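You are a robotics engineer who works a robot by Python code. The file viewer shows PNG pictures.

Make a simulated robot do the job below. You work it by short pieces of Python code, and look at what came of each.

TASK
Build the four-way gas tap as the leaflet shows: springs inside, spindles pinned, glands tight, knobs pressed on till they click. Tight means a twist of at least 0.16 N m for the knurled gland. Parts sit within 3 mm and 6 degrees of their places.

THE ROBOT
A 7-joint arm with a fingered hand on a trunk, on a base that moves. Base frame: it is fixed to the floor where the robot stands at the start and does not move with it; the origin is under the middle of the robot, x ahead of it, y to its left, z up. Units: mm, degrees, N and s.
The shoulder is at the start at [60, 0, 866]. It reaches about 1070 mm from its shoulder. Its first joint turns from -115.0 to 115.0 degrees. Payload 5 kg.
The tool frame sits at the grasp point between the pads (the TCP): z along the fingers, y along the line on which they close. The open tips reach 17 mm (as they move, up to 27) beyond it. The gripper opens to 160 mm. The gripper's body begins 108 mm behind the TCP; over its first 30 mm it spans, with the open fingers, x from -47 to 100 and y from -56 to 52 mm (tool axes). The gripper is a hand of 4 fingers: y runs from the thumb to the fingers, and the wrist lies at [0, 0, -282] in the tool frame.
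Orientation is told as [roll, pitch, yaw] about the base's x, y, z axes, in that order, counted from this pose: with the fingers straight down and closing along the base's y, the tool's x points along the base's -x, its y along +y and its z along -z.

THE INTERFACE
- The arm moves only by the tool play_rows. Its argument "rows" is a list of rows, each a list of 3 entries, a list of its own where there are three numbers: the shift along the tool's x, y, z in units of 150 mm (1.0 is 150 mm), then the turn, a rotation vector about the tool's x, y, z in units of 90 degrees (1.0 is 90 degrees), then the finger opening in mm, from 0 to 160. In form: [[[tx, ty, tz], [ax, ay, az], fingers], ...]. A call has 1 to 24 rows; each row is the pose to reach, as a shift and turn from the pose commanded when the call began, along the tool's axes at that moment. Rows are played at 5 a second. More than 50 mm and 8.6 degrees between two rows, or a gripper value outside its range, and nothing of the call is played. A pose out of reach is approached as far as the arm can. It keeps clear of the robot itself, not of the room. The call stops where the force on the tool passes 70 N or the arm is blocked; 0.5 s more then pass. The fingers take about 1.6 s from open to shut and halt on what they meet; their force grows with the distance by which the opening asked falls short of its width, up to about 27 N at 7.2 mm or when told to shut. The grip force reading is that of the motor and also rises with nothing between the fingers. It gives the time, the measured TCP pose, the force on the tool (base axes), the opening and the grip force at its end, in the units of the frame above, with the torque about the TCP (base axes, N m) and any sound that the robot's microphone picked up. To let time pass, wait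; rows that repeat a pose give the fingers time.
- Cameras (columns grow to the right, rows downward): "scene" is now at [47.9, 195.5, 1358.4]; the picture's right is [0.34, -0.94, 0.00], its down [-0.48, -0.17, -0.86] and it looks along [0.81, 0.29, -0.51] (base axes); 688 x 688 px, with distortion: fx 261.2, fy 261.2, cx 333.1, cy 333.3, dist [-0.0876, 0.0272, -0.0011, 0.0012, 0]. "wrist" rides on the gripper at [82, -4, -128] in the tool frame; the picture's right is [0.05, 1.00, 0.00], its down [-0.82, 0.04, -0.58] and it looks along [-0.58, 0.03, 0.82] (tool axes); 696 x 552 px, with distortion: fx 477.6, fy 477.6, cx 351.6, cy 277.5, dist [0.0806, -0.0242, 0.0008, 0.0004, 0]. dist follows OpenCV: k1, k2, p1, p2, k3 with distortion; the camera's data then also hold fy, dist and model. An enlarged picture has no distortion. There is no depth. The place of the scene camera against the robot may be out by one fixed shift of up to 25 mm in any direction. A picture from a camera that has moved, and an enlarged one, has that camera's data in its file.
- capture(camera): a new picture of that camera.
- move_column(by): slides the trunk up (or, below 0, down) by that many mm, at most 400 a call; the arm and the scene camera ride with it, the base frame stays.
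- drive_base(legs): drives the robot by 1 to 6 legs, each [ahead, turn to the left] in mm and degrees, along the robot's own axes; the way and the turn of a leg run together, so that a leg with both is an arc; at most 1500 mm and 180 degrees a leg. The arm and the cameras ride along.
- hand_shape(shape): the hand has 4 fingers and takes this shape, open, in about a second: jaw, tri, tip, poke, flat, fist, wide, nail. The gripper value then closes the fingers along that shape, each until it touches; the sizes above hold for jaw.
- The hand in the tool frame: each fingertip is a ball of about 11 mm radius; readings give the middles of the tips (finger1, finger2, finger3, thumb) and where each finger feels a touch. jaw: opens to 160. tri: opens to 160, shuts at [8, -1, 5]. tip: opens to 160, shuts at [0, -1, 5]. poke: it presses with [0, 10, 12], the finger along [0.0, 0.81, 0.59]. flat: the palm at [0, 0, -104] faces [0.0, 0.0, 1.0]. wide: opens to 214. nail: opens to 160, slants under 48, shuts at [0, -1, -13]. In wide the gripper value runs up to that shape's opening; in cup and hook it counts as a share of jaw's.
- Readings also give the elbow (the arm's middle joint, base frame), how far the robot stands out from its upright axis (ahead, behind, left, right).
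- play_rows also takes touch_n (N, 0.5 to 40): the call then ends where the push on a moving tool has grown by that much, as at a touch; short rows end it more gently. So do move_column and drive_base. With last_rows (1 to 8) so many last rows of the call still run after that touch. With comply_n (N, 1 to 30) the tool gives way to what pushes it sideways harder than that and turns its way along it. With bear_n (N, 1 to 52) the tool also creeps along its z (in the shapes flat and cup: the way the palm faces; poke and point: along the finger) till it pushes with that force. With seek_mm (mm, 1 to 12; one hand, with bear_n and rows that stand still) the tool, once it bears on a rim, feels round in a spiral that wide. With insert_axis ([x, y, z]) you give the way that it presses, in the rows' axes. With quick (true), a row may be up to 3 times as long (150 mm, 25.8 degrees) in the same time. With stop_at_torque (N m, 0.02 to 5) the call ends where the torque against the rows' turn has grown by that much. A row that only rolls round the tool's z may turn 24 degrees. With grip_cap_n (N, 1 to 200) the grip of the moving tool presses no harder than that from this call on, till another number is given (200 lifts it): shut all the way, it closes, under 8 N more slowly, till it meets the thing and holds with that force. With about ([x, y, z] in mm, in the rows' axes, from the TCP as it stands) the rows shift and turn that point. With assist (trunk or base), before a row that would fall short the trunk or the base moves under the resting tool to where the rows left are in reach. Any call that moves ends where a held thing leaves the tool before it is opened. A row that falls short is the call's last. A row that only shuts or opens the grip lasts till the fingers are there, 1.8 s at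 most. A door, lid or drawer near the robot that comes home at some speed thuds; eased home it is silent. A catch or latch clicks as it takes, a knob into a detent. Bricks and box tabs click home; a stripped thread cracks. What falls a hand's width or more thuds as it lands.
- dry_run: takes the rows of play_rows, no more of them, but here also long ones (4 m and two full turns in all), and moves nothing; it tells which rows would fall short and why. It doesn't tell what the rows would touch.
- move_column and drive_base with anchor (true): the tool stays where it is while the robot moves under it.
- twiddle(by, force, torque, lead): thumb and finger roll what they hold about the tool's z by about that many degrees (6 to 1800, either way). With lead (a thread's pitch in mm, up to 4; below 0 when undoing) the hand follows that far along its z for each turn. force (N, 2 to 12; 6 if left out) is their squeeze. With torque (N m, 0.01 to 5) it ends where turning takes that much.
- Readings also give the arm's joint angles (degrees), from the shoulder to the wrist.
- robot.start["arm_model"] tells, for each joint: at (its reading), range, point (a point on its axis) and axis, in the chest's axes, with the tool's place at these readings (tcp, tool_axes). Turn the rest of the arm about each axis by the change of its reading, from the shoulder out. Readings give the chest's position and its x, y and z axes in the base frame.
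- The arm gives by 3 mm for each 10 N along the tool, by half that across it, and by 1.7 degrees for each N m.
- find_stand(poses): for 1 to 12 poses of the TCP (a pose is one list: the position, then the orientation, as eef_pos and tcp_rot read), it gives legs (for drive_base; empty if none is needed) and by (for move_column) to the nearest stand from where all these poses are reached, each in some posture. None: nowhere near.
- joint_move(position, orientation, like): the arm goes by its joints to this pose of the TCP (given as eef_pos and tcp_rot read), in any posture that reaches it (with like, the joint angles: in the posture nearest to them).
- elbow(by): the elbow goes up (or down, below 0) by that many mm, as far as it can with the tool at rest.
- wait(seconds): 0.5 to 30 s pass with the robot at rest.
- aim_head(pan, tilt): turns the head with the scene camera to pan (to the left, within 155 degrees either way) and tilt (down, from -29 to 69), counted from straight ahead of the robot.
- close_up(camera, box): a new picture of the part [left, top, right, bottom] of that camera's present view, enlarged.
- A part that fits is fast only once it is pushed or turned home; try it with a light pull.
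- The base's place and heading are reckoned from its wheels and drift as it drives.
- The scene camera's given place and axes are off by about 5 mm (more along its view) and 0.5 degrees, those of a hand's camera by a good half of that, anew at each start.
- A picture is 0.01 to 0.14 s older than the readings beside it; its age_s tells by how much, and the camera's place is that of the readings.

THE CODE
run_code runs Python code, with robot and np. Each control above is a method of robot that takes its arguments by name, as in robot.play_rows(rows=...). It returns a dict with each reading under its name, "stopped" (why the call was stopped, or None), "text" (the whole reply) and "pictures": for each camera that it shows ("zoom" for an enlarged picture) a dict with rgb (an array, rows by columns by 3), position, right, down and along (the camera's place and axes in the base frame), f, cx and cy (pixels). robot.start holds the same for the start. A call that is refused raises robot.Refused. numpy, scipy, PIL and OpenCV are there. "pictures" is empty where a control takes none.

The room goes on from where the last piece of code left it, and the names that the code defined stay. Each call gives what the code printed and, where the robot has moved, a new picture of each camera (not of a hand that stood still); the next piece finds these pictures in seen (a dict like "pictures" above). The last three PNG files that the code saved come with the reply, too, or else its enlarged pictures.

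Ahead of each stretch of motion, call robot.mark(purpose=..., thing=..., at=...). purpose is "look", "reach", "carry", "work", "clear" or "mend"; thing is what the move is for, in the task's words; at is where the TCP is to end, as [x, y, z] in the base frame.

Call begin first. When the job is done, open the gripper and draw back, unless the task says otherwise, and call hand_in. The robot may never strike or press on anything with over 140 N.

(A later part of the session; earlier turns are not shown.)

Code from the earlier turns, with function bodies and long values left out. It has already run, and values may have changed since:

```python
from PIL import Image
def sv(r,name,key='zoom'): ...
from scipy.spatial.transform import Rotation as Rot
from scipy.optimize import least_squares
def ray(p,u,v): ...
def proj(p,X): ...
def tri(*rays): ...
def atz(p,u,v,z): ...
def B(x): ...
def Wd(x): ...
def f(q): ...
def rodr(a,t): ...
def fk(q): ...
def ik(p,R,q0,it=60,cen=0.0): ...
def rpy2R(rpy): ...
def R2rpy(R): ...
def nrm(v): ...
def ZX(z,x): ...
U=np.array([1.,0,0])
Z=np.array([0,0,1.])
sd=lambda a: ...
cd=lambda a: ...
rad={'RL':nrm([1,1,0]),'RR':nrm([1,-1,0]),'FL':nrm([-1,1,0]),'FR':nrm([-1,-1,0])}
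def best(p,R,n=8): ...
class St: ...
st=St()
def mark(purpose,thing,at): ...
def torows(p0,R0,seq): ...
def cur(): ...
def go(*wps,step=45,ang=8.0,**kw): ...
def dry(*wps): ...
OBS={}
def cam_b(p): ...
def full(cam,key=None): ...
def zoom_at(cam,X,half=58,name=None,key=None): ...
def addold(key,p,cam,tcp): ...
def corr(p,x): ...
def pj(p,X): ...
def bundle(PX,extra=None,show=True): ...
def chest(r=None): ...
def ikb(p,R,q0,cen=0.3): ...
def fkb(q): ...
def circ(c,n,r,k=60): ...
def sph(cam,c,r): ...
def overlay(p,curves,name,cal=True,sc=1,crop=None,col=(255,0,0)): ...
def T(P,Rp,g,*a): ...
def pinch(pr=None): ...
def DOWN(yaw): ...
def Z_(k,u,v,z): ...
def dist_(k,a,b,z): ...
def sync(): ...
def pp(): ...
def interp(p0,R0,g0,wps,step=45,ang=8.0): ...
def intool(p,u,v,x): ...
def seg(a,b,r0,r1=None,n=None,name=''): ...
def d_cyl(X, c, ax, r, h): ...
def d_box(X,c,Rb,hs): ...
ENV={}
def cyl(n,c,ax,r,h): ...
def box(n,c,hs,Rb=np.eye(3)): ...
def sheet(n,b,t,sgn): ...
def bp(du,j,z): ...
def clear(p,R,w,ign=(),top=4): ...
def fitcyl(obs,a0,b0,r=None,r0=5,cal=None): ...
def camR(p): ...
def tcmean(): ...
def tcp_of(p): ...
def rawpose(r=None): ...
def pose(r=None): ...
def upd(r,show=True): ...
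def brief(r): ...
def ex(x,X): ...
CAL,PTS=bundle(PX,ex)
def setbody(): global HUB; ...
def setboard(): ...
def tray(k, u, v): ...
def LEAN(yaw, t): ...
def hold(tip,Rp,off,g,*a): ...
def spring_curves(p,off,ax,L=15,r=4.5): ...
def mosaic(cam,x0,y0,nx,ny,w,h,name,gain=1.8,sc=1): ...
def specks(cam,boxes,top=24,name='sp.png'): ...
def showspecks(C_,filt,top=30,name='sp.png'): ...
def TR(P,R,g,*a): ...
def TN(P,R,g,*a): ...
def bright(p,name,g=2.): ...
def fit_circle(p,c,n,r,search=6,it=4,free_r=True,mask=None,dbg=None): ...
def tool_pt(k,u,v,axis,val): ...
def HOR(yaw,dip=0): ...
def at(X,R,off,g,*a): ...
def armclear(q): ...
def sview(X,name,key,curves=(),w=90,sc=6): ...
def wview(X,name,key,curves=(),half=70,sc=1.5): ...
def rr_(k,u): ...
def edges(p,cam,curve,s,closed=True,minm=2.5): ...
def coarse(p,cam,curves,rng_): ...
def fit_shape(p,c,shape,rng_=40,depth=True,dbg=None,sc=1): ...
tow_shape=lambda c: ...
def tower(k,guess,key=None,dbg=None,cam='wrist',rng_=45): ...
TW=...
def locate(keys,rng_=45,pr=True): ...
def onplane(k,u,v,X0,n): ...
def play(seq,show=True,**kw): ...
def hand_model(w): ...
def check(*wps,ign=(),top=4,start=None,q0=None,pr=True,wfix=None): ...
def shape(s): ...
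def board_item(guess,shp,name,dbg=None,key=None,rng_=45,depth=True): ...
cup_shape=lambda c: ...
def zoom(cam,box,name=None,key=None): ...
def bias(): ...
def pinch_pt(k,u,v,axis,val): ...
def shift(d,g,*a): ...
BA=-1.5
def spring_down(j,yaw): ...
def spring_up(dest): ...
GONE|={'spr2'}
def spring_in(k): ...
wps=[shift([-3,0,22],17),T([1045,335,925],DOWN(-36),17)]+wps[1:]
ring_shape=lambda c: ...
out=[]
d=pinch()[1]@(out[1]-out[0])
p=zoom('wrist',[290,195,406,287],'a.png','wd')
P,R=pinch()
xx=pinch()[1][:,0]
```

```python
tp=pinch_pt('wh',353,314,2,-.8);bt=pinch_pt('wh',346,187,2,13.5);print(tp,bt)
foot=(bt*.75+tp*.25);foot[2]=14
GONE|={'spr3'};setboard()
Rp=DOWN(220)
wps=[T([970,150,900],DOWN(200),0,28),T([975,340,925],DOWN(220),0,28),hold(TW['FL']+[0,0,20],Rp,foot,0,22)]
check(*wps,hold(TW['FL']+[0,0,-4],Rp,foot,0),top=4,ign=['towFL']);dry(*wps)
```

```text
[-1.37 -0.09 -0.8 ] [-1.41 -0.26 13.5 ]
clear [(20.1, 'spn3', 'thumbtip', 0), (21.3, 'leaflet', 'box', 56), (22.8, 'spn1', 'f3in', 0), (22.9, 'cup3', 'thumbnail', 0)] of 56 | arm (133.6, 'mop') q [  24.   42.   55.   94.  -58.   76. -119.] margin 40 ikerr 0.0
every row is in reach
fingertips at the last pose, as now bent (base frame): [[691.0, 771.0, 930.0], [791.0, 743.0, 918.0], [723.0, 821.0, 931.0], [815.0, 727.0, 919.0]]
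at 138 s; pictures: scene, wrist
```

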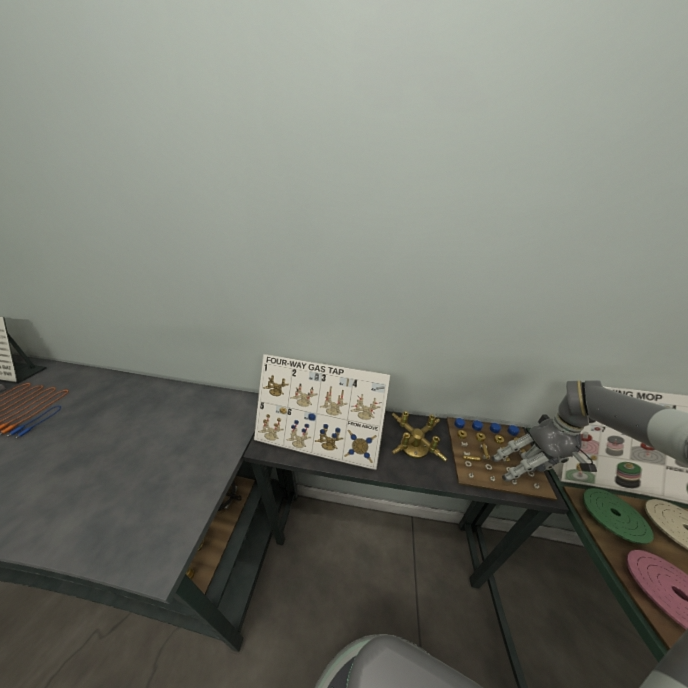

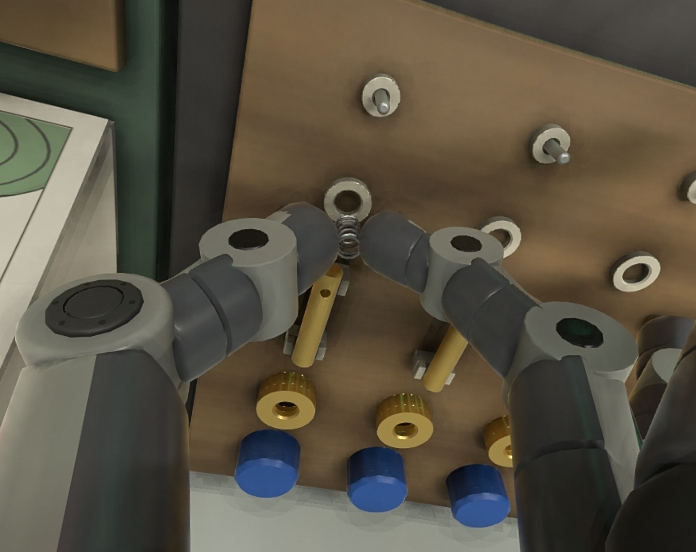

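```python
go(*wps,ang=7)
if not st.r['stopped']: spring_in('FL')
```

```text
t=142.3 pinch=[987.58 454.11 919.72] z=[ 0. -0. -1.] x=[-0.77 -0.64 -0.  ] err=[0.49 0.5  1.12] F=[0.44 0.07 0.3 ] w=7.4 gf=2.8
   | touch: [-, [0.2, 2.6, 6.3], -, [0.2, -5.9, 4.1]]
FL [988.18 454.48 885.3 ] e 0.24 6.8
foot rel [ 0.64  0.35 20.43]
t=144.7 pinch=[987.6  453.98 892.65] z=[ 0.  0. -1.] x=[-0.77 -0.64 -0.  ] err=[ 1.14  0.7  -0.52] F=[-0.6  -0.23  1.6 ] w=7.5 gf=2.5
   | touch: [-, [0.8, 4.1, 8.1], -, [-0.2, -6.5, 5.2]]
FL [988.53 454.53 884.3 ] e 0.24 3.3
foot rel [ 0.32  0.2  -5.65]
at 145 s; pictures: scene, wrist, a.png
```

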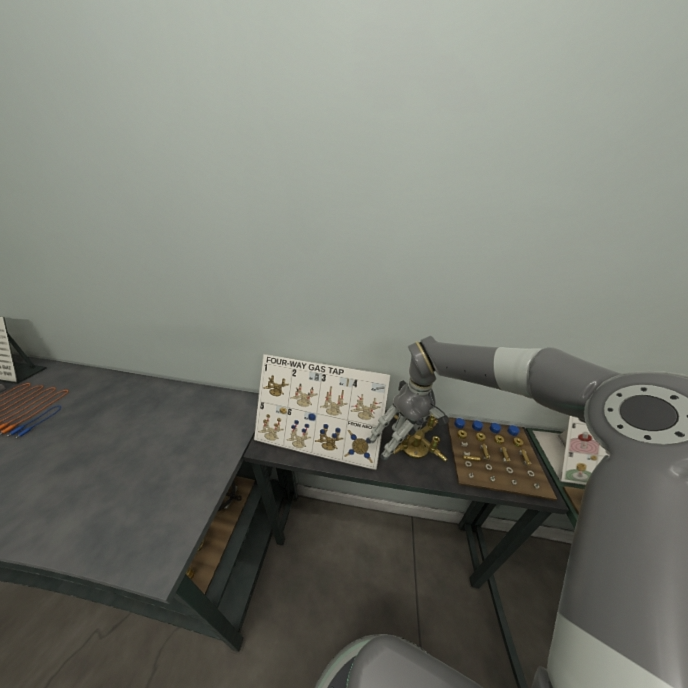

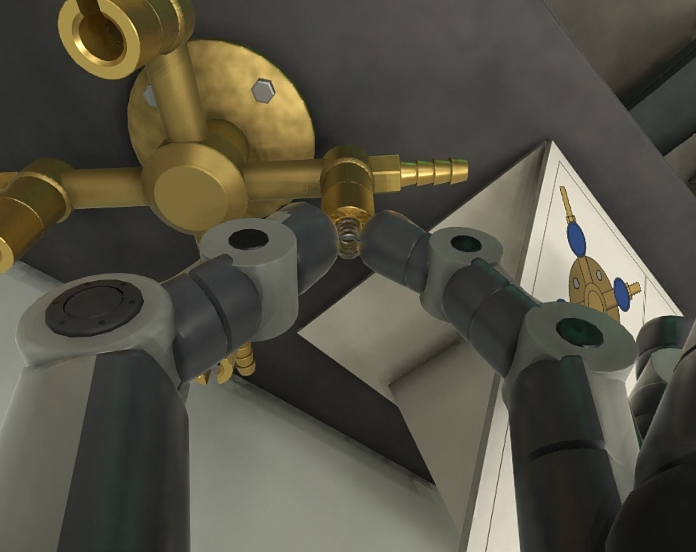

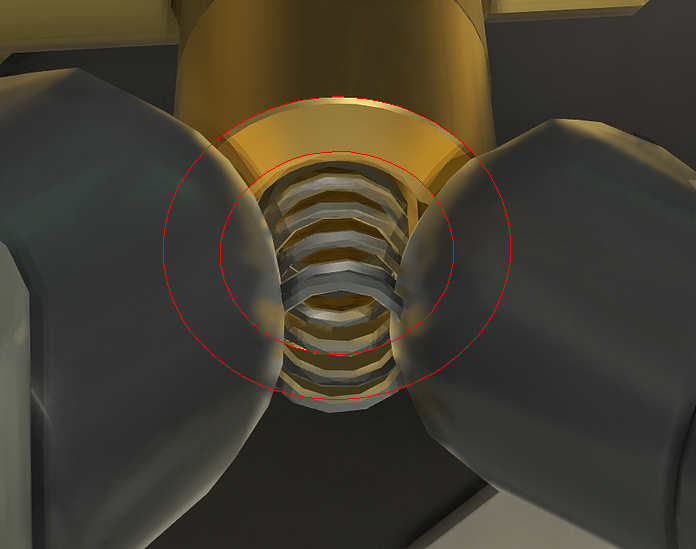

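```python
mark('clear','spring',cur()[0]+[0,0,20])
go(shift([0,0,0],17))
bright(zoom('wrist',[290,185,406,277]),'b.png',1.4)
def pinR(k,th,psi):
    r_=rad[k];z=-r_*cd(th)-Z*abs(sd(th))*1.0;x=(r_*sd(abs(th))-Z*cd(th))*(1 if th>=0 else -1)
    return Rot.from_rotvec(np.radians(psi)*r_).as_matrix()@ZX(z,x)
for k in TW: cyl('S'+k,TW[k],Z,5,29.5)
for k in ('RL','RR','FL'):
    print(k,'rows theta, cols psi',list(range(-60,61,10)))
    for th in (-135,-120,-105,-90,-75,-60,-45,-30,-10,30,45,60,75,90,105,120,135):
        row=[]
        for psi in range(-60,61,10):
            Rp=pinR(k,th,psi);m=99
            for d,w in ((29,0),(18,0),(18,10)):
                m=min(m,clear(*T(TW[k]+rad[k]*d-[0,0,13.5],Rp,w),ign=['tow'+k],top=1)[0][0])
            row.append(int(m))
        print(f'{th:5d}',' '.join(f'{a:4d}' if a>0 else '   .' for a in row))
for k in TW: ENV.pop('S'+k)
```

```text
t=146.0 pinch=[987.66 453.96 892.34] z=[ 0.  0. -1.] x=[-0.77 -0.64 -0.  ] err=[ 1.21  0.68 -0.83] F=[0.69 0.83 0.7 ] w=16.8 gf=0.1
   | mean force: [0.12, 0.2, 0.13]
RL rows theta, cols psi [-60, -50, -40, -30, -20, -10, 0, 10, 20, 30, 40, 50, 60]
 -135    .    .    .    .    .    .    .    .    .    .    .    .    .
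 -120    .    .    .    .    .    .    .    .    .    .    .    .    .
 -105    .    .    .    .    .    .    .    .    .    .    .    .    .
  -90    .    .    .    .    .    .    .    .    .    .    .    .    .
  -75    .    .    .    .    .    .    .    .    .    .    .    .    .
  -60    .    .    .    .    .    .    .    .    .    .    .    .    .
  -45    .    .    .    .    .    .    .    .    .    .    .    .    .
  -30    .    .    .    .    .    .    .    .    .    .    .    .    .
  -10    .    .    .    .    .    .    .    .    .    .    .    .    .
   30    .    .    .    .    .    .    .    .    .    .    .    .    .
   45    .    .    .    .    .    .    .    .    .    .    .    .    .
   60    .    .    .    .    .    .    .    .    .    .    .    .    .
   75    .    .    .    .    .    .    .    .    .    .    .    .    .
   90    .    .    .    .    .    .    .    .    .    .    .    .    .
  105    .    .    .    .    .    .    .    .    .    .    .    .    .
  120    .    .    .    .    .    .    .    .    .    .    .    .    .
  135    .    .    .    .    .    .    .    .    .    .    .    .    .
RR rows theta, cols psi [-60, -50, -40, -30, -20, -10, 0, 10, 20, 30, 40, 50, 60]
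 -135    .    .    .    .    .    .    .    .    .    .    .    .    .
 -120    .    .    .    .    .    .    .    .    .    .    .    .    .
 -105    .    .    .    .    .    .    .    .    .    .    .    .    .
  -90    .    .    .    .    .    .    .    .    .    .    .    .    .
  -75    .    .    .    .    .    .    .    .    .    .    .    .    .
  -60    .    .    .    .    .    .    .    .    .    .    .    .    .
  -45    .    .    .    .    .    .    .    .    .    .    .    .    .
  -30    .    .    .    .    .    .    .    .    .    .    .    .    .
  -10    .    .    .    .    .    .    .    .    .    .    .    .    .
   30    .    .    .    .    .    .    .    .    .    .    .    .    .
   45    .    .    .    .    .    .    .    .    .    .    .    .    .
   60    .    .    .    .    .    .    .    .    .    .    .    .    .
   75    .    .    .    .    .    .    .    .    .    2    .    .    .
   90    .    .    .    .    .    .    .    5    2    .    .    .    .
  105    .    .    .    .    .    .    6    3    .    .    .    .    .
  120    .    .    .    .    .    6    1    .    .    .    .    .    .
  135    .    .    .    .    .    .    .    .    .    .    .    .    .
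FL rows theta, cols psi [-60, -50, -40, -30, -20, -10, 0, 10, 20, 30, 40, 50, 60]
 -135    .    .    .    .    .    .    .    .    .    .    .    .    .
 -120    .    .    .    .    .    .    1    6    .    .    .    .    .
 -105    .    .    .    .    .    3    4    4    .    .    .    .    .
  -90    .    .    .    .    2    5    .    .    .    .    .    .    .
  -75    .    .    .    2    5    .    .    .    .    .    .    .    .
  -60    .    .    2    4    6    .    .    .    .    .    .    .    .
  -45    .    .    .    4    6    .    .    .    .    .    .    .    .
  -30    .    .    .    3    2    .    .    .    .    .    .    .    .
  -10    .    .    .    .    .    .    .    .    .    .    .    .    .
   30    .    .    .    .    .    .    .    .    .    .    .    .    .
   45    .    .    .    .    .    .    .    .    .    .    .    .    .
   60    .    .    .    .    .    .    .    .    .    .    .    .    .
   75    .    .    .    .    .    .    .    .    .    .    .    .    .
   90    .    .    .    .    .    .    .    .    .    .    .    .    .
  105    .    .    .    .    .    .    .    .    .    .    .    .    .
  120    .    .    .    .    .    .    .    .    .    .    .    .    .
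  135    .    .    .    .    .    .    .    .    .    .    .    .    .
at 146 s; pictures: scene, wrist, b.png
```

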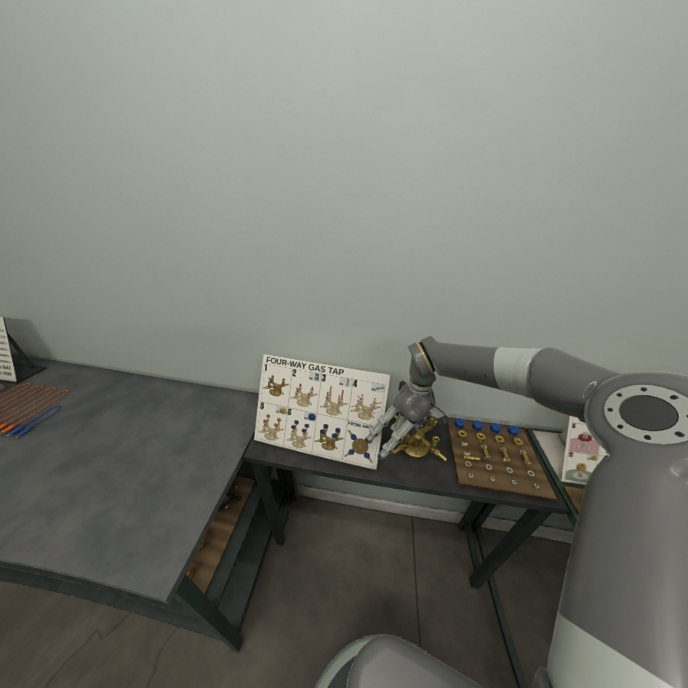

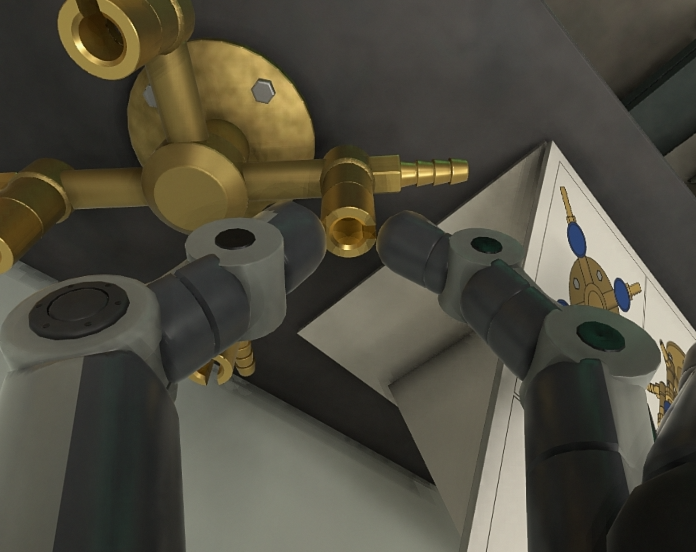

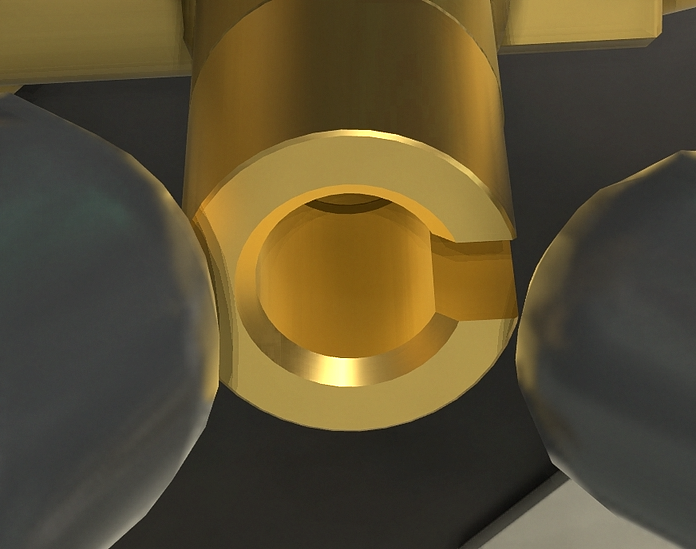

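```python
g=bp(57,1,804.3)
print(clear(*T(g,DOWN(-1.5),18),ign=['spn1'],top=5));print(clear(*T(g,DOWN(-1.5),0),ign=['spn1','crA1','crB1'],top=5))
wps=[shift([0,0,25],18),T([975,350,930],DOWN(195),18),T([985,260,935],DOWN(110),18),T([1020,200,900],DOWN(20),18),T([g[0],g[1],860],DOWN(-1.5),18),T([g[0],g[1],830],DOWN(-1.5),18,25)]
check(*wps,top=5)
```

```text
[(-0.6, 'board', 'fingernail'), (4.2, 'crB1', 'thumbtip'), (5.1, 'spn3', 'f3'), (7.4, 'table', 'fingernail'), (9.8, 'crA3', 'f3')]
[(-0.7, 'board', 'fingernail'), (2.9, 'crA3', 'f3in'), (5.1, 'spn3', 'f3'), (7.0, 'crB3', 'f1in'), (7.3, 'table', 'fingernail')]
clear [(6.9, 'towFL', 'fingertip', 0), (15.9, 'crB1', 'fingernail', 88), (16.3, 'spn1', 'fingernail', 88), (21.4, 'crA1', 'fingernail', 88), (22.5, 'wall', 'cam', 84)] of 88 | arm (87.5, 'wall') q [ 17.  46.  13.  78. -30.  66.  63.] margin 51 ikerr 0.0
at 146 s; pictures: none, as the robot has not moved
```

```python
mark('reach','spindle',g+[0,0,5])
go(*wps,ang=8.5)
def sil(cam,a,b,r,n=30):
    ax=nrm(b-a);out=[];d=a-cam['position'];d=d-ax*(d@ax);L=np.linalg.norm(d);d/=L;e=np.cross(ax,d)
    for s in(1,-1):
        off=s*e*r*np.sqrt(1-(r/L)**2)-d*r*r/L;out.append(a+off+np.linspace(0,1,n)[:,None]*(b-a))
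    return out
def saddle(c,ax,h,r=2.1,Rr=5,n=40):   # c on the axis, h = hole direction
    t=np.linspace(0,2*np.pi,n);e=np.cross(ax,h);x=r*np.cos(t);y=r*np.sin(t);return c+np.outer(x,ax)+np.outer(y,e)+np.outer(np.sqrt(Rr**2-y**2),h)
def fit_spindle(p,c,ax,h,spans,ends=(),hole=True,dbg=None,rng_=40,sc=1.5,fixtilt=True):
    """c: axis point at the hole; ax: toward the top end; returns c, ax, h"""
    cam=corr(p,CAL);c=np.array(c,float);ax=nrm(ax);h=nrm(h-ax*(h@ax));e=np.cross(ax,h)
    def geo(q):
        Rq=Rot.from_rotvec(np.radians(q[3]*ax+q[4]*h+q[5]*e)).as_matrix();return q[:3],Rq@ax,Rq@h
    def shp(q):
        c_,a_,h_=geo(q);cv=[]
        for s0,s1 in spans: cv+=sil(cam,c_+a_*s0,c_+a_*s1,5)
        if hole: cv.append(saddle(c_,a_,h_))
        for s,r in ends: cv.append(circ(c_+a_*s,a_,r,40))
        return cv
    q=np.r_[c,0,0,0];d,_=coarse(p,cam,shp(q),rng_);zc=(c-cam['position'])@cam['along'];q[:3]+=(d[0]*cam['right']+d[1]*cam['down'])*zc/cam['f'];q0=q.copy()
    vd=nrm(c-cam['position']);wh=abs(vd@h)
    for s in (8,5,3,2,2):
        E=[edges(p,cam,cv,s) for cv in shp(q)]
        def f(q): return np.concatenate([((pj(cam,cv)-t)*n).sum(1)[ok] for cv,(t,n,ok) in zip(shp(q),E)]+[(q[:3]-q0[:3])*.05,[q[3]*.02,q[4]*.05,q[5]*(5 if fixtilt else .05)]])
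        sol=least_squares(f,q,loss='cauchy',f_scale=s/5);q=sol.x
    if dbg: overlay(p,shp(q),dbg,sc=sc)
    return (*geo(q),q[3:],float(np.median(np.abs(sol.fun))))
ub=Rot.from_euler('z',BA,degrees=True).apply(U)
p=zoom_at('wrist',bp(50,1,804),100,None,'wsp')
c,ax,h,dq,e=fit_spindle(p,bp(33.5,1,805),ub,Z,[(6,30)],dbg='a.png');print(c,ax,h,dq,e,'bias',bias())
```

```text
t=152.8 pinch=[1039.49  184.19  829.6 ] z=[ 0.  0. -1.] x=[ 1.   -0.03  0.  ] err=[ 1.11 -0.56 -0.4 ] F=[-0.19  0.38  1.  ] w=18.6 gf=0.1
[1015.59  185.28  803.4 ] [ 1.   -0.03 -0.  ] [0. 0. 1.] [-0.11 -0.25 -0.02] 0.24841179229801014 bias [ 1.11 -0.56 -0.4 ]
at 153 s; pictures: scene, wrist, a.png
```

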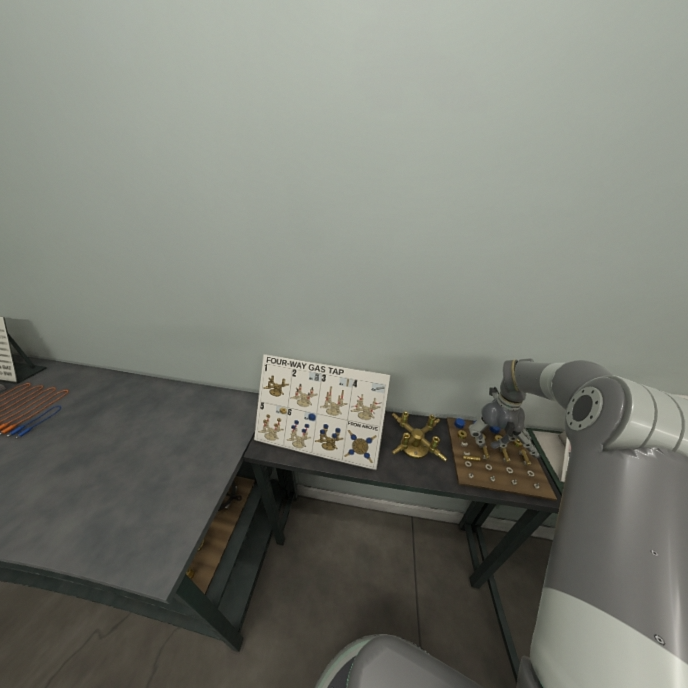

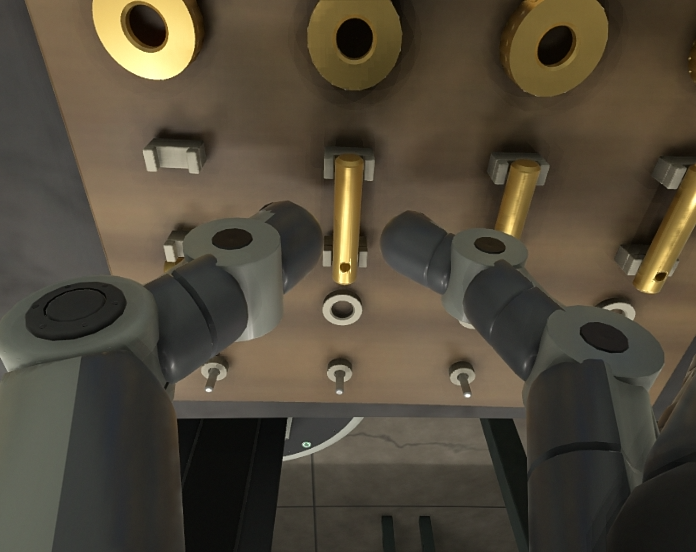

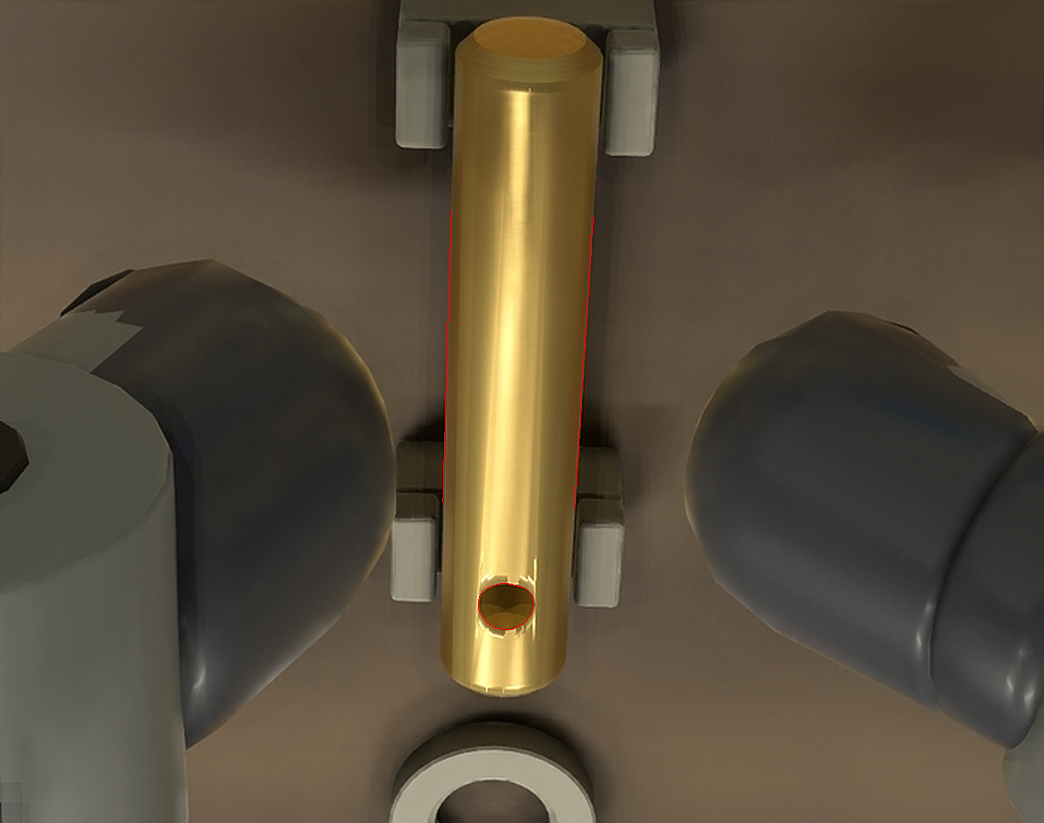

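```python
top=onplane('wsp',530/1.5,38/1.5,c,Z);print('top end from hole',(top-c)@ax)
b=bias();yaw=np.degrees(np.arctan2(ax[1],ax[0]))
def ROLL(Rp,a): return Rp@Rot.from_euler('x',a,degrees=True).as_matrix()
Rg=ROLL(DOWN(yaw),-1.5);g=c+ax*23-b
print(clear(*T(g+b,Rg,17),ign=['spn1'],top=4))
go(T(g+[0,0,4],Rg,17,8),T(g+[0,0,-2],Rg,17,1.1),touch_n=1.5)
p=zoom_at('wrist',c+ax*17,100,None,'wsp2');c2,ax2,h2,dq,e=fit_spindle(p,c,ax,h,[(4,12),(30,38)],dbg='a.png');P,R=pinch();print('hole in pinch frame',R.T@(c2-P),R.T@ax2,R.T@h2,e)
```

```text
top end from hole 42.81584301500509
[(-1.5, 'board', 'thumbnail'), (3.5, 'crB1', 'thumbtip'), (6.5, 'table', 'thumbnail'), (7.4, 'spn3', 'f3')]
t=155.2 pinch=[1038.01  186.2   805.11] z=[ 0.   -0.03 -1.  ] x=[ 1.   -0.04  0.01] err=[0.5  1.06 3.31] F=[-0.29  0.09  0.8 ] w=18.1 gf=0.2
   | touch: [-, -, -, [-4.0, -23.1, 19.1]]
   | stopped in row 8: the force on the tool changed by as much as was asked; the commanded pose now lies on the row's line, as far along as the tool got
hole in pinch frame [-23.32   0.8    0.8 ] [ 1.   -0.01  0.01] [ 0.01  0.02 -1.  ] 0.23393510257071462
at 155 s; pictures: scene, wrist, a.png
```

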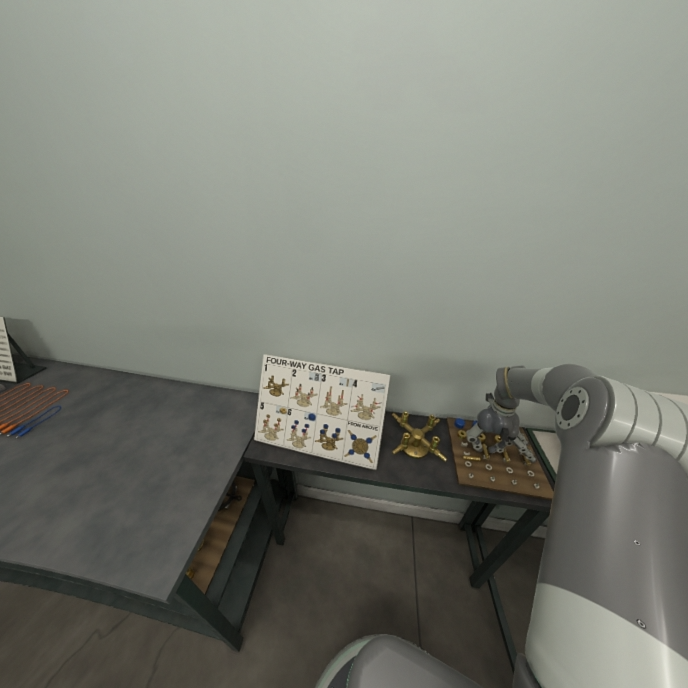

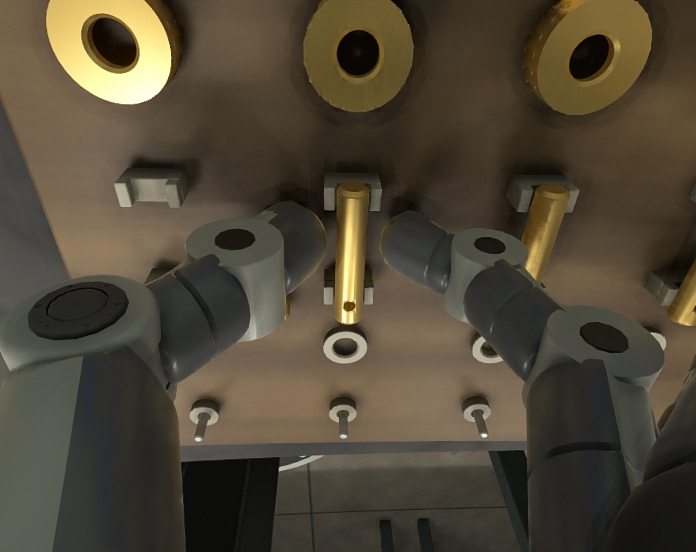

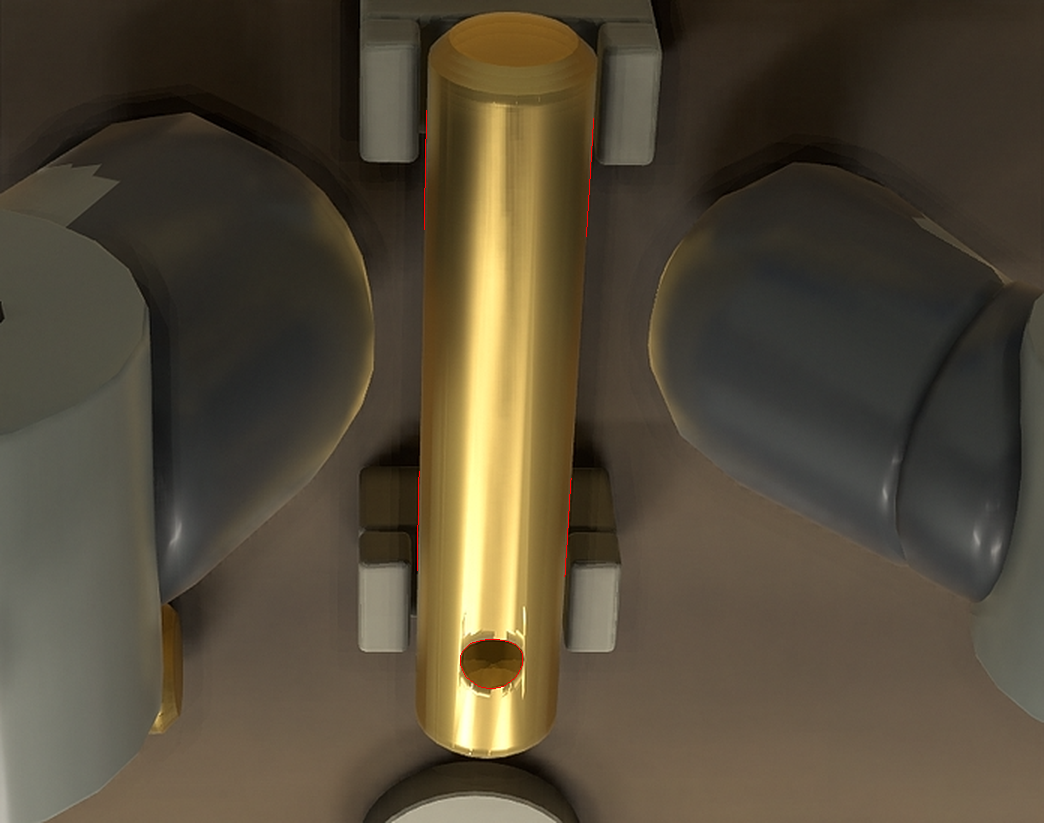

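```python
mark('carry','spindle',TW['FR']+[0,0,10])
go(shift([0,0,0],0),shift([0,0,8],0,4),shift([0,0,30],0,11),grip_cap_n=4)
def spindle_inhand(c0,ax0,h0,spans=[(4,12),(30,38)],dbg='a.png',key='wsh',half=100):
    P,R=pinch();p=zoom_at('wrist',P+R@(np.array(c0)+17*np.array(ax0)),half,None,key);P,R=pinch()
    c2,ax2,h2,dq,e=fit_spindle(p,P+R@np.array(c0),R@np.array(ax0),R@np.array(h0),spans,dbg=dbg,fixtilt=False,rng_=25)
    o=(R.T@(c2-P),R.T@ax2,R.T@h2);print('in hand: hole',o[0],'axis',o[1]*100,'hole dir',o[2]*100,'e',round(e,2));return o
IH=spindle_inhand([-23.3,.5,.8],[1,0,0],[0,0,-1.],spans=[(-6,12),(32,39)])
```

```text
t=157.3 pinch=[1039.1   186.04  834.41] z=[ 0.   -0.03 -1.  ] x=[ 1.   -0.04  0.  ] err=[ 1.6   0.9  -0.29] F=[-1.04  0.02 -0.2 ] w=6.5 gf=4.2
   | touch: [-, [0.7, 4.9, 6.0], -, [-0.5, -5.0, 4.9]]
in hand: hole [-23.89   0.62   1.95] axis [100.    -0.62  -0.68] hole dir [  -0.68    0.08 -100.  ] e 0.25
at 157 s; pictures: scene, wrist, a.png
```

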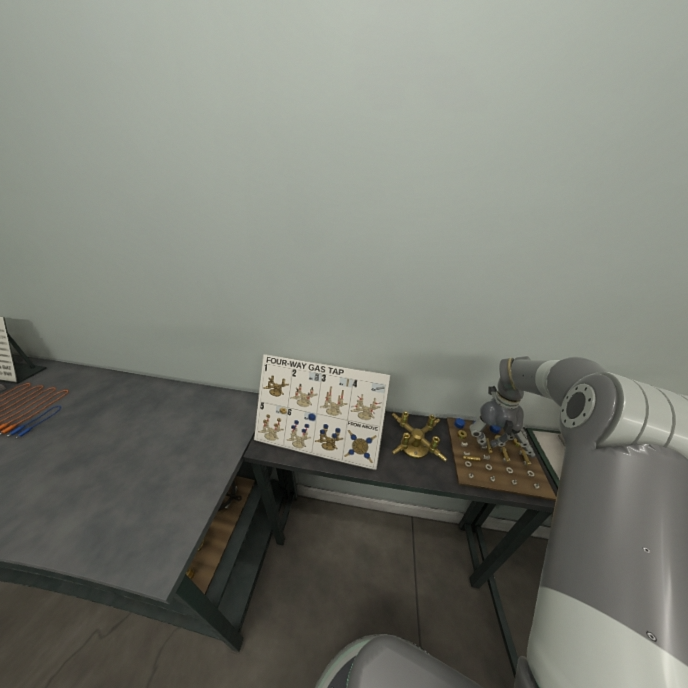

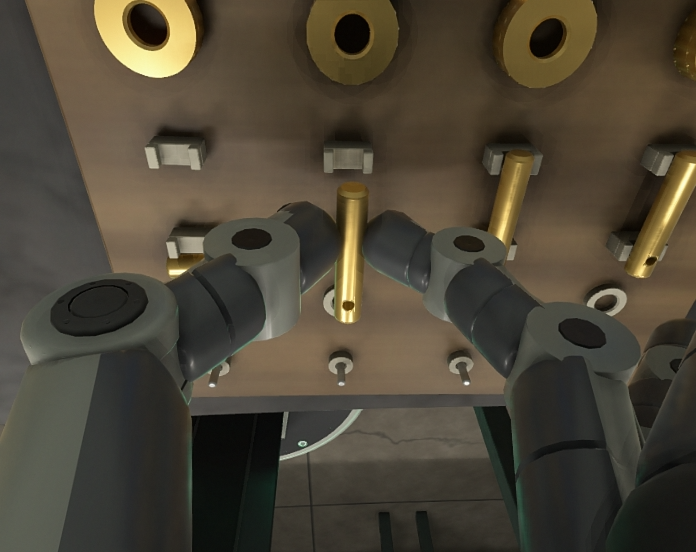

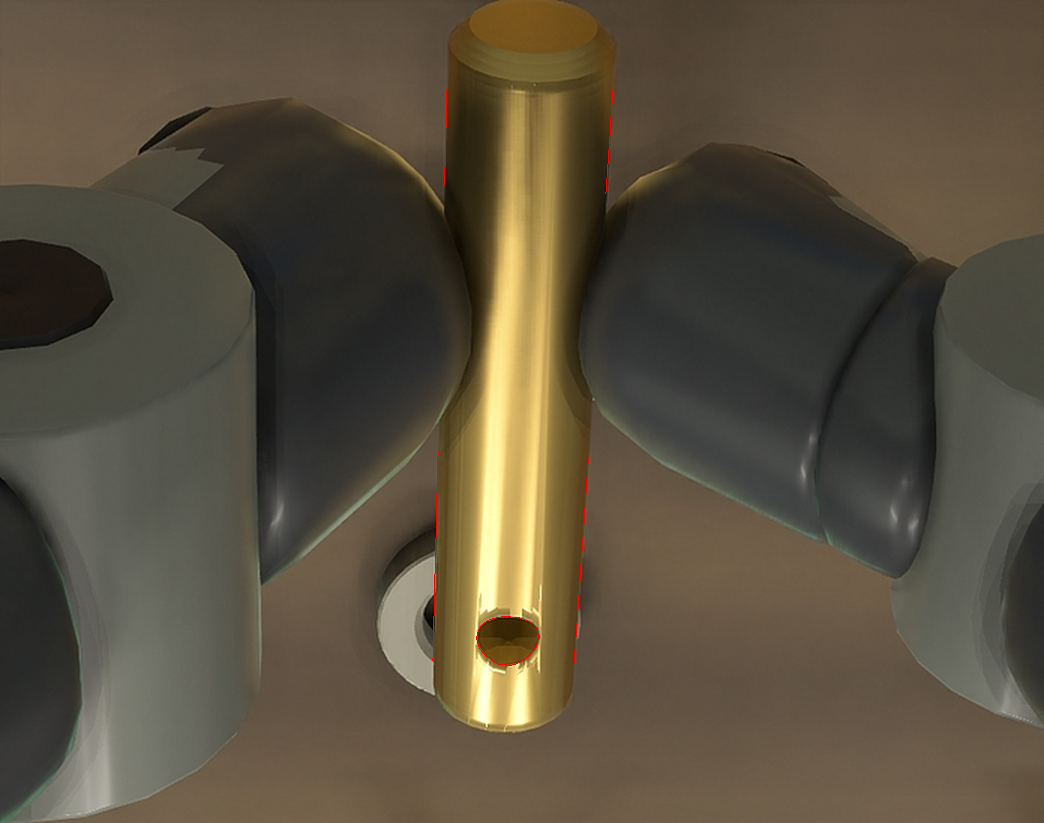

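```python
GONE|={'spn1'};setboard()
def frame(a,h):
    a=nrm(a);h=nrm(h-a*(h@a));return np.stack([a,h,np.cross(a,h)],1)
def R_for(IH,hdir): return frame(Z,np.array(hdir))@frame(IH[1],IH[2]).T
Rp=R_for(IH,rad['FR']);foot=IH[0]-9*IH[1]
wps=[T([1015,215,890],HOR(12,65),0,22),T([975,290,935],HOR(35,25),0,22),hold(TW['FR']+[0,0,12],Rp,foot,0,18)]
check(*wps,hold(TW['FR']-[0,0,22],Rp,foot,0),top=4,ign=['towFR'])
go(*wps,ang=7.5)
IH2=spindle_inhand(*IH,spans=[(-6,12),(32,39)])
c=tower('FR',TW['FR'],None,'b.png');P,R=pinch();print('foot rel',P+R@(IH2[0]-9*IH2[1])-c,'axis',R@IH2[1]*100,'hole az',np.degrees(np.arctan2(*(R@IH2[2])[1::-1])));print(st.r['joint angles'])
```

```text
clear [(23.3, 'crB1', 'fingernail', 0), (25.2, 'crA1', 'fingernail', 0), (31.3, 'spn3', 'f3in', 0), (31.7, 'table', 'box', 40)] of 40 | arm (100.1, 'green') q [ 88. 107.  75. 121. -17.  20. -15.] margin 20 ikerr 0.0
t=161.1 pinch=[988.72 365.44 928.9 ] z=[ 0.71  0.7  -0.  ] x=[ 0.01 -0.    1.  ] err=[ 1.98 -0.31 -0.62] F=[ 0.03 -0.22 -0.2 ] w=6.5 gf=4.3
   | touch: [-, [-0.1, 4.1, 6.0], -, [0.4, -4.7, 5.8]]
in hand: hole [-24.45   0.6    2.21] axis [100.    -0.72  -0.64] hole dir [ -0.66  -2.   -99.98] e 0.27
FR [989.64 366.32 883.84] e 0.25 6.9
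foot rel [ 0.96  0.3  11.61] axis [ -0.34  -0.13 100.  ] hole az -136.67299252671944
[87.4, 105.0, 77.6, 122.3, -16.9, 18.3, -11.4]
at 161 s; pictures: scene, wrist, a.png, b.png
```

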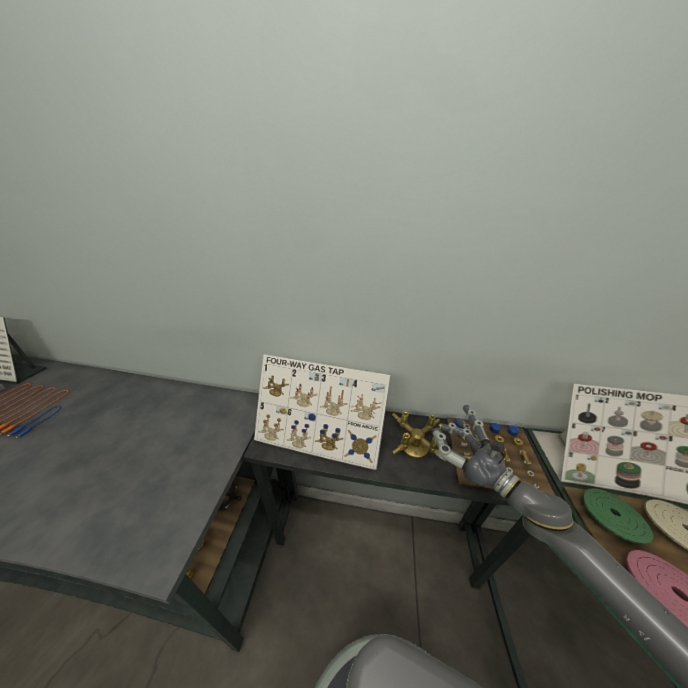

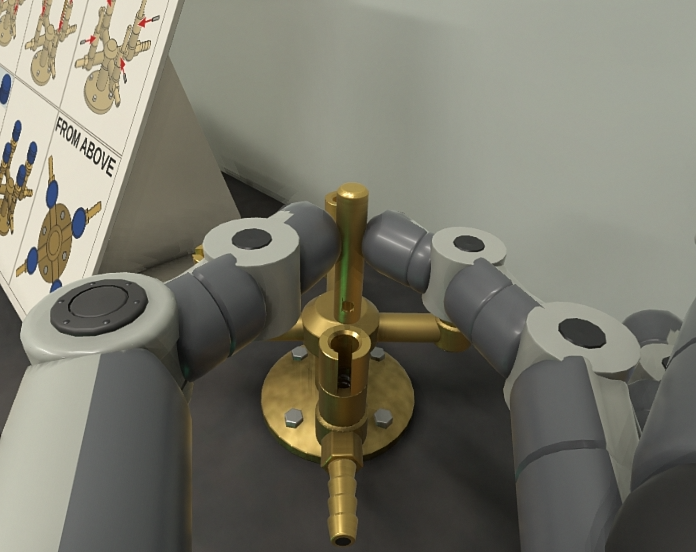

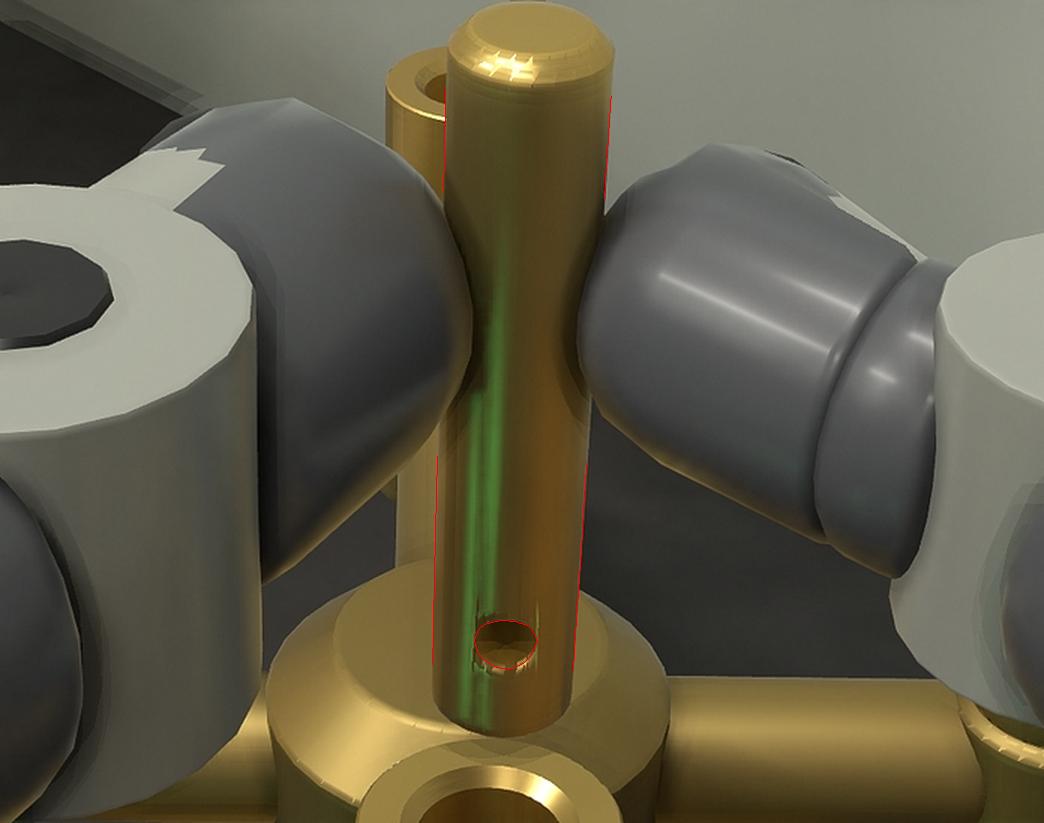

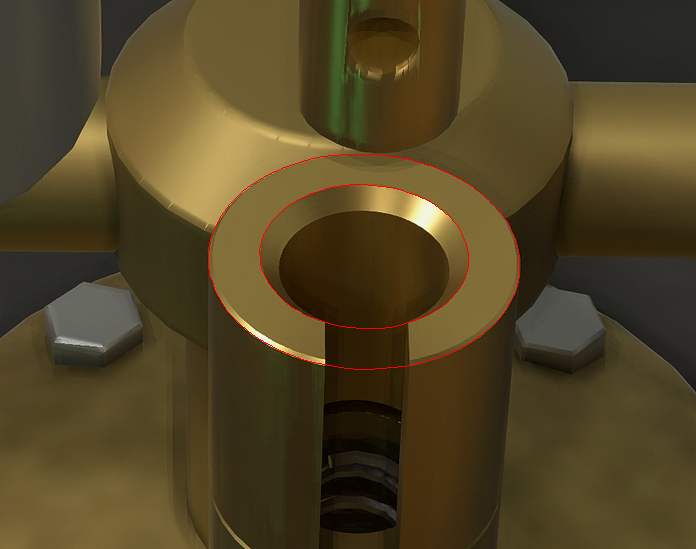

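```python
def rotz(a): return Rot.from_euler('z',a,degrees=True).as_matrix()
e=P+R@(IH2[0]-9*IH2[1])-c
Pc,Rc=pinch(cur());Rn=rotz(1.0)@Rc
go(T(Pc+[-e[0],-e[1],-e[2]+3],Rn,0,5),T(Pc+[-e[0],-e[1],-e[2]-3],Rn,0,2),T(Pc+[-e[0],-e[1],-e[2]-19],Rn,0,4),T(Pc+[-e[0],-e[1],-e[2]-25],Rn,0,1.2),touch_n=2.5)
P,R=locate(['RL','FL','RR']);P,R=pinch((P,R));print('foot rel',P+R@(IH2[0]-9*IH2[1])-TW['FR'])
bright(zoom('wrist',[270,200,430,360],None,'w22'),'a.png',1.4)
```

```text
t=164.6 pinch=[986.53 366.12 894.39] z=[ 0.7   0.72 -0.  ] x=[ 0.01 -0.    1.  ] err=[0.76 0.66 1.47] F=[ 0.32 -0.31  0.  ] w=6.5 gf=4.3
   | touch: [-, [-0.1, 4.6, 7.0], -, [-0.6, -4.6, 4.4]]
   | stopped in row 14: the force on the tool changed by as much as was asked; the commanded pose now lies on the row's line, as far along as the tool got
   RL [ 0.14 -0.2  -0.56] 0.29 6.7
   FL [ 0.01 -0.36 -0.48] 0.26 6.8
   RR [-0.34 -0.29 -0.33] 0.29 7.0
foot rel [  0.06   0.98 -23.18]
at 165 s; pictures: scene, wrist, a.png
```

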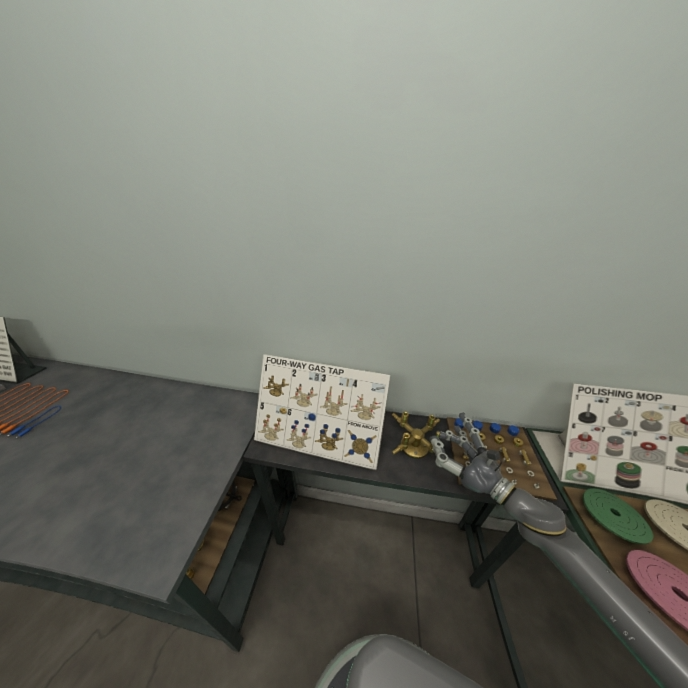

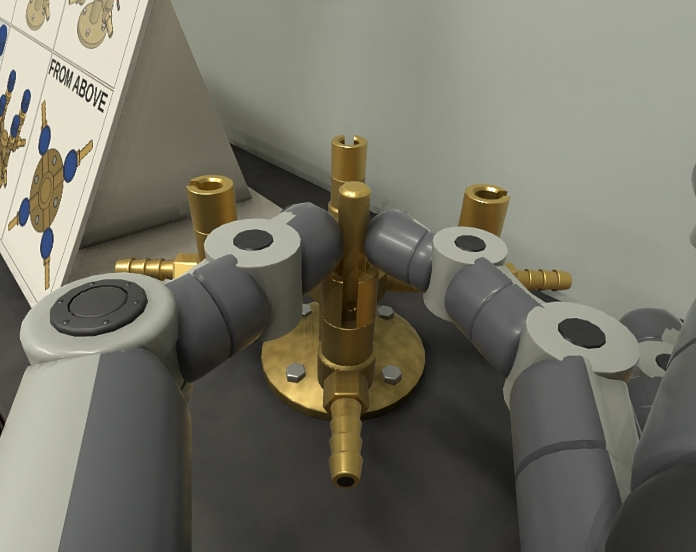

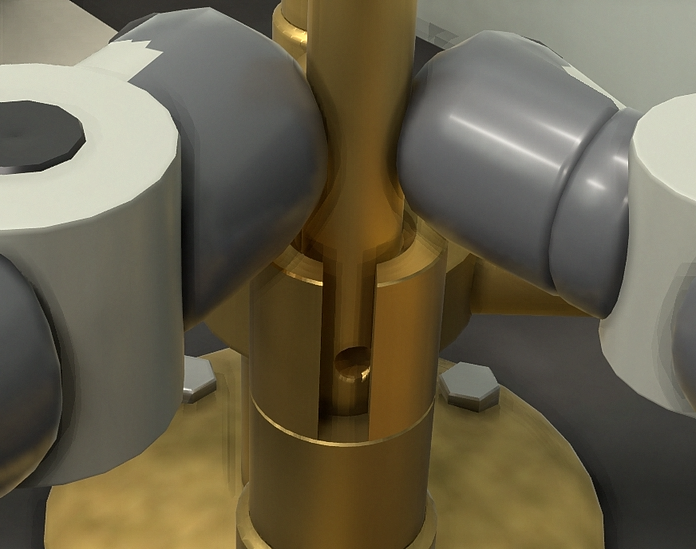

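```python
print(st.r['text'])
p=full('wrist','w23f');Image.fromarray(p['rgb']).save('a.png')
p=zoom_at('wrist',TW['FR']-[0,0,5],58,'b.png','w23')
p=zoom_at('scene',TW['FR'],58,'c.png','s23')
print(pinch(),cur())
```

```text
clock: 164.6
eef_pos: [824.8, 646.7, 895.1]
tcp_rot: [-71.6, 89.5, 170.9]
force: [0.4, -0.2, 0.0]
moment: [0.0, -0.04, 0.02]
grip_width: 6.5
finger_force: 4.3
shape: tip
fingertips: [[29.6, 105.1, -0.7], [-0.8, 13.5, 6.6], [-30.1, 105.3, -1.2], [0.6, -14.5, 3.2]]
touch: [-, [-0.1, 4.6, 7.0], -, [-0.6, -4.6, 4.4]]
joint angles: [87.5, 108.2, 75.0, 119.4, -19.1, 22.0, -15.4]
elbow: [387.5, 151.6, 934.8]
joints allow a turn about the tool's z of: [270.0, -30.0]
trunk travel left (down, up): [-675.0, 315.0]
robot x, y, heading: [220.7, 492.1, 8.8]
stands out: [721.0, 302.0, 345.0, 447.0]
chest position: [219.8, 492.2, 1066.3]
chest axes: [[0.9882, 0.1533, 0.0], [-0.1533, 0.9882, 0.0001], [0.0, -0.0001, 1.0]]
head pan, tilt: [19.8, 30.9]
stopped in row 14: the force on the tool changed by as much as was asked; the commanded pose now lies on the row's line, as far along as the tool got
(array([986.53, 366.12, 894.39]), array([[ 0.01,  0.72,  0.7 ],
       [-0.  , -0.7 ,  0.72],
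       [ 1.  , -0.01, -0.  ]])) (array([982.56, 361.3 , 894.75]), array([[ 0.01,  0.71,  0.71],
       [ 0.  , -0.71,  0.71],
       [ 1.  , -0.01, -0.01]]))
at 165 s; pictures: a.png, b.png, c.png
```

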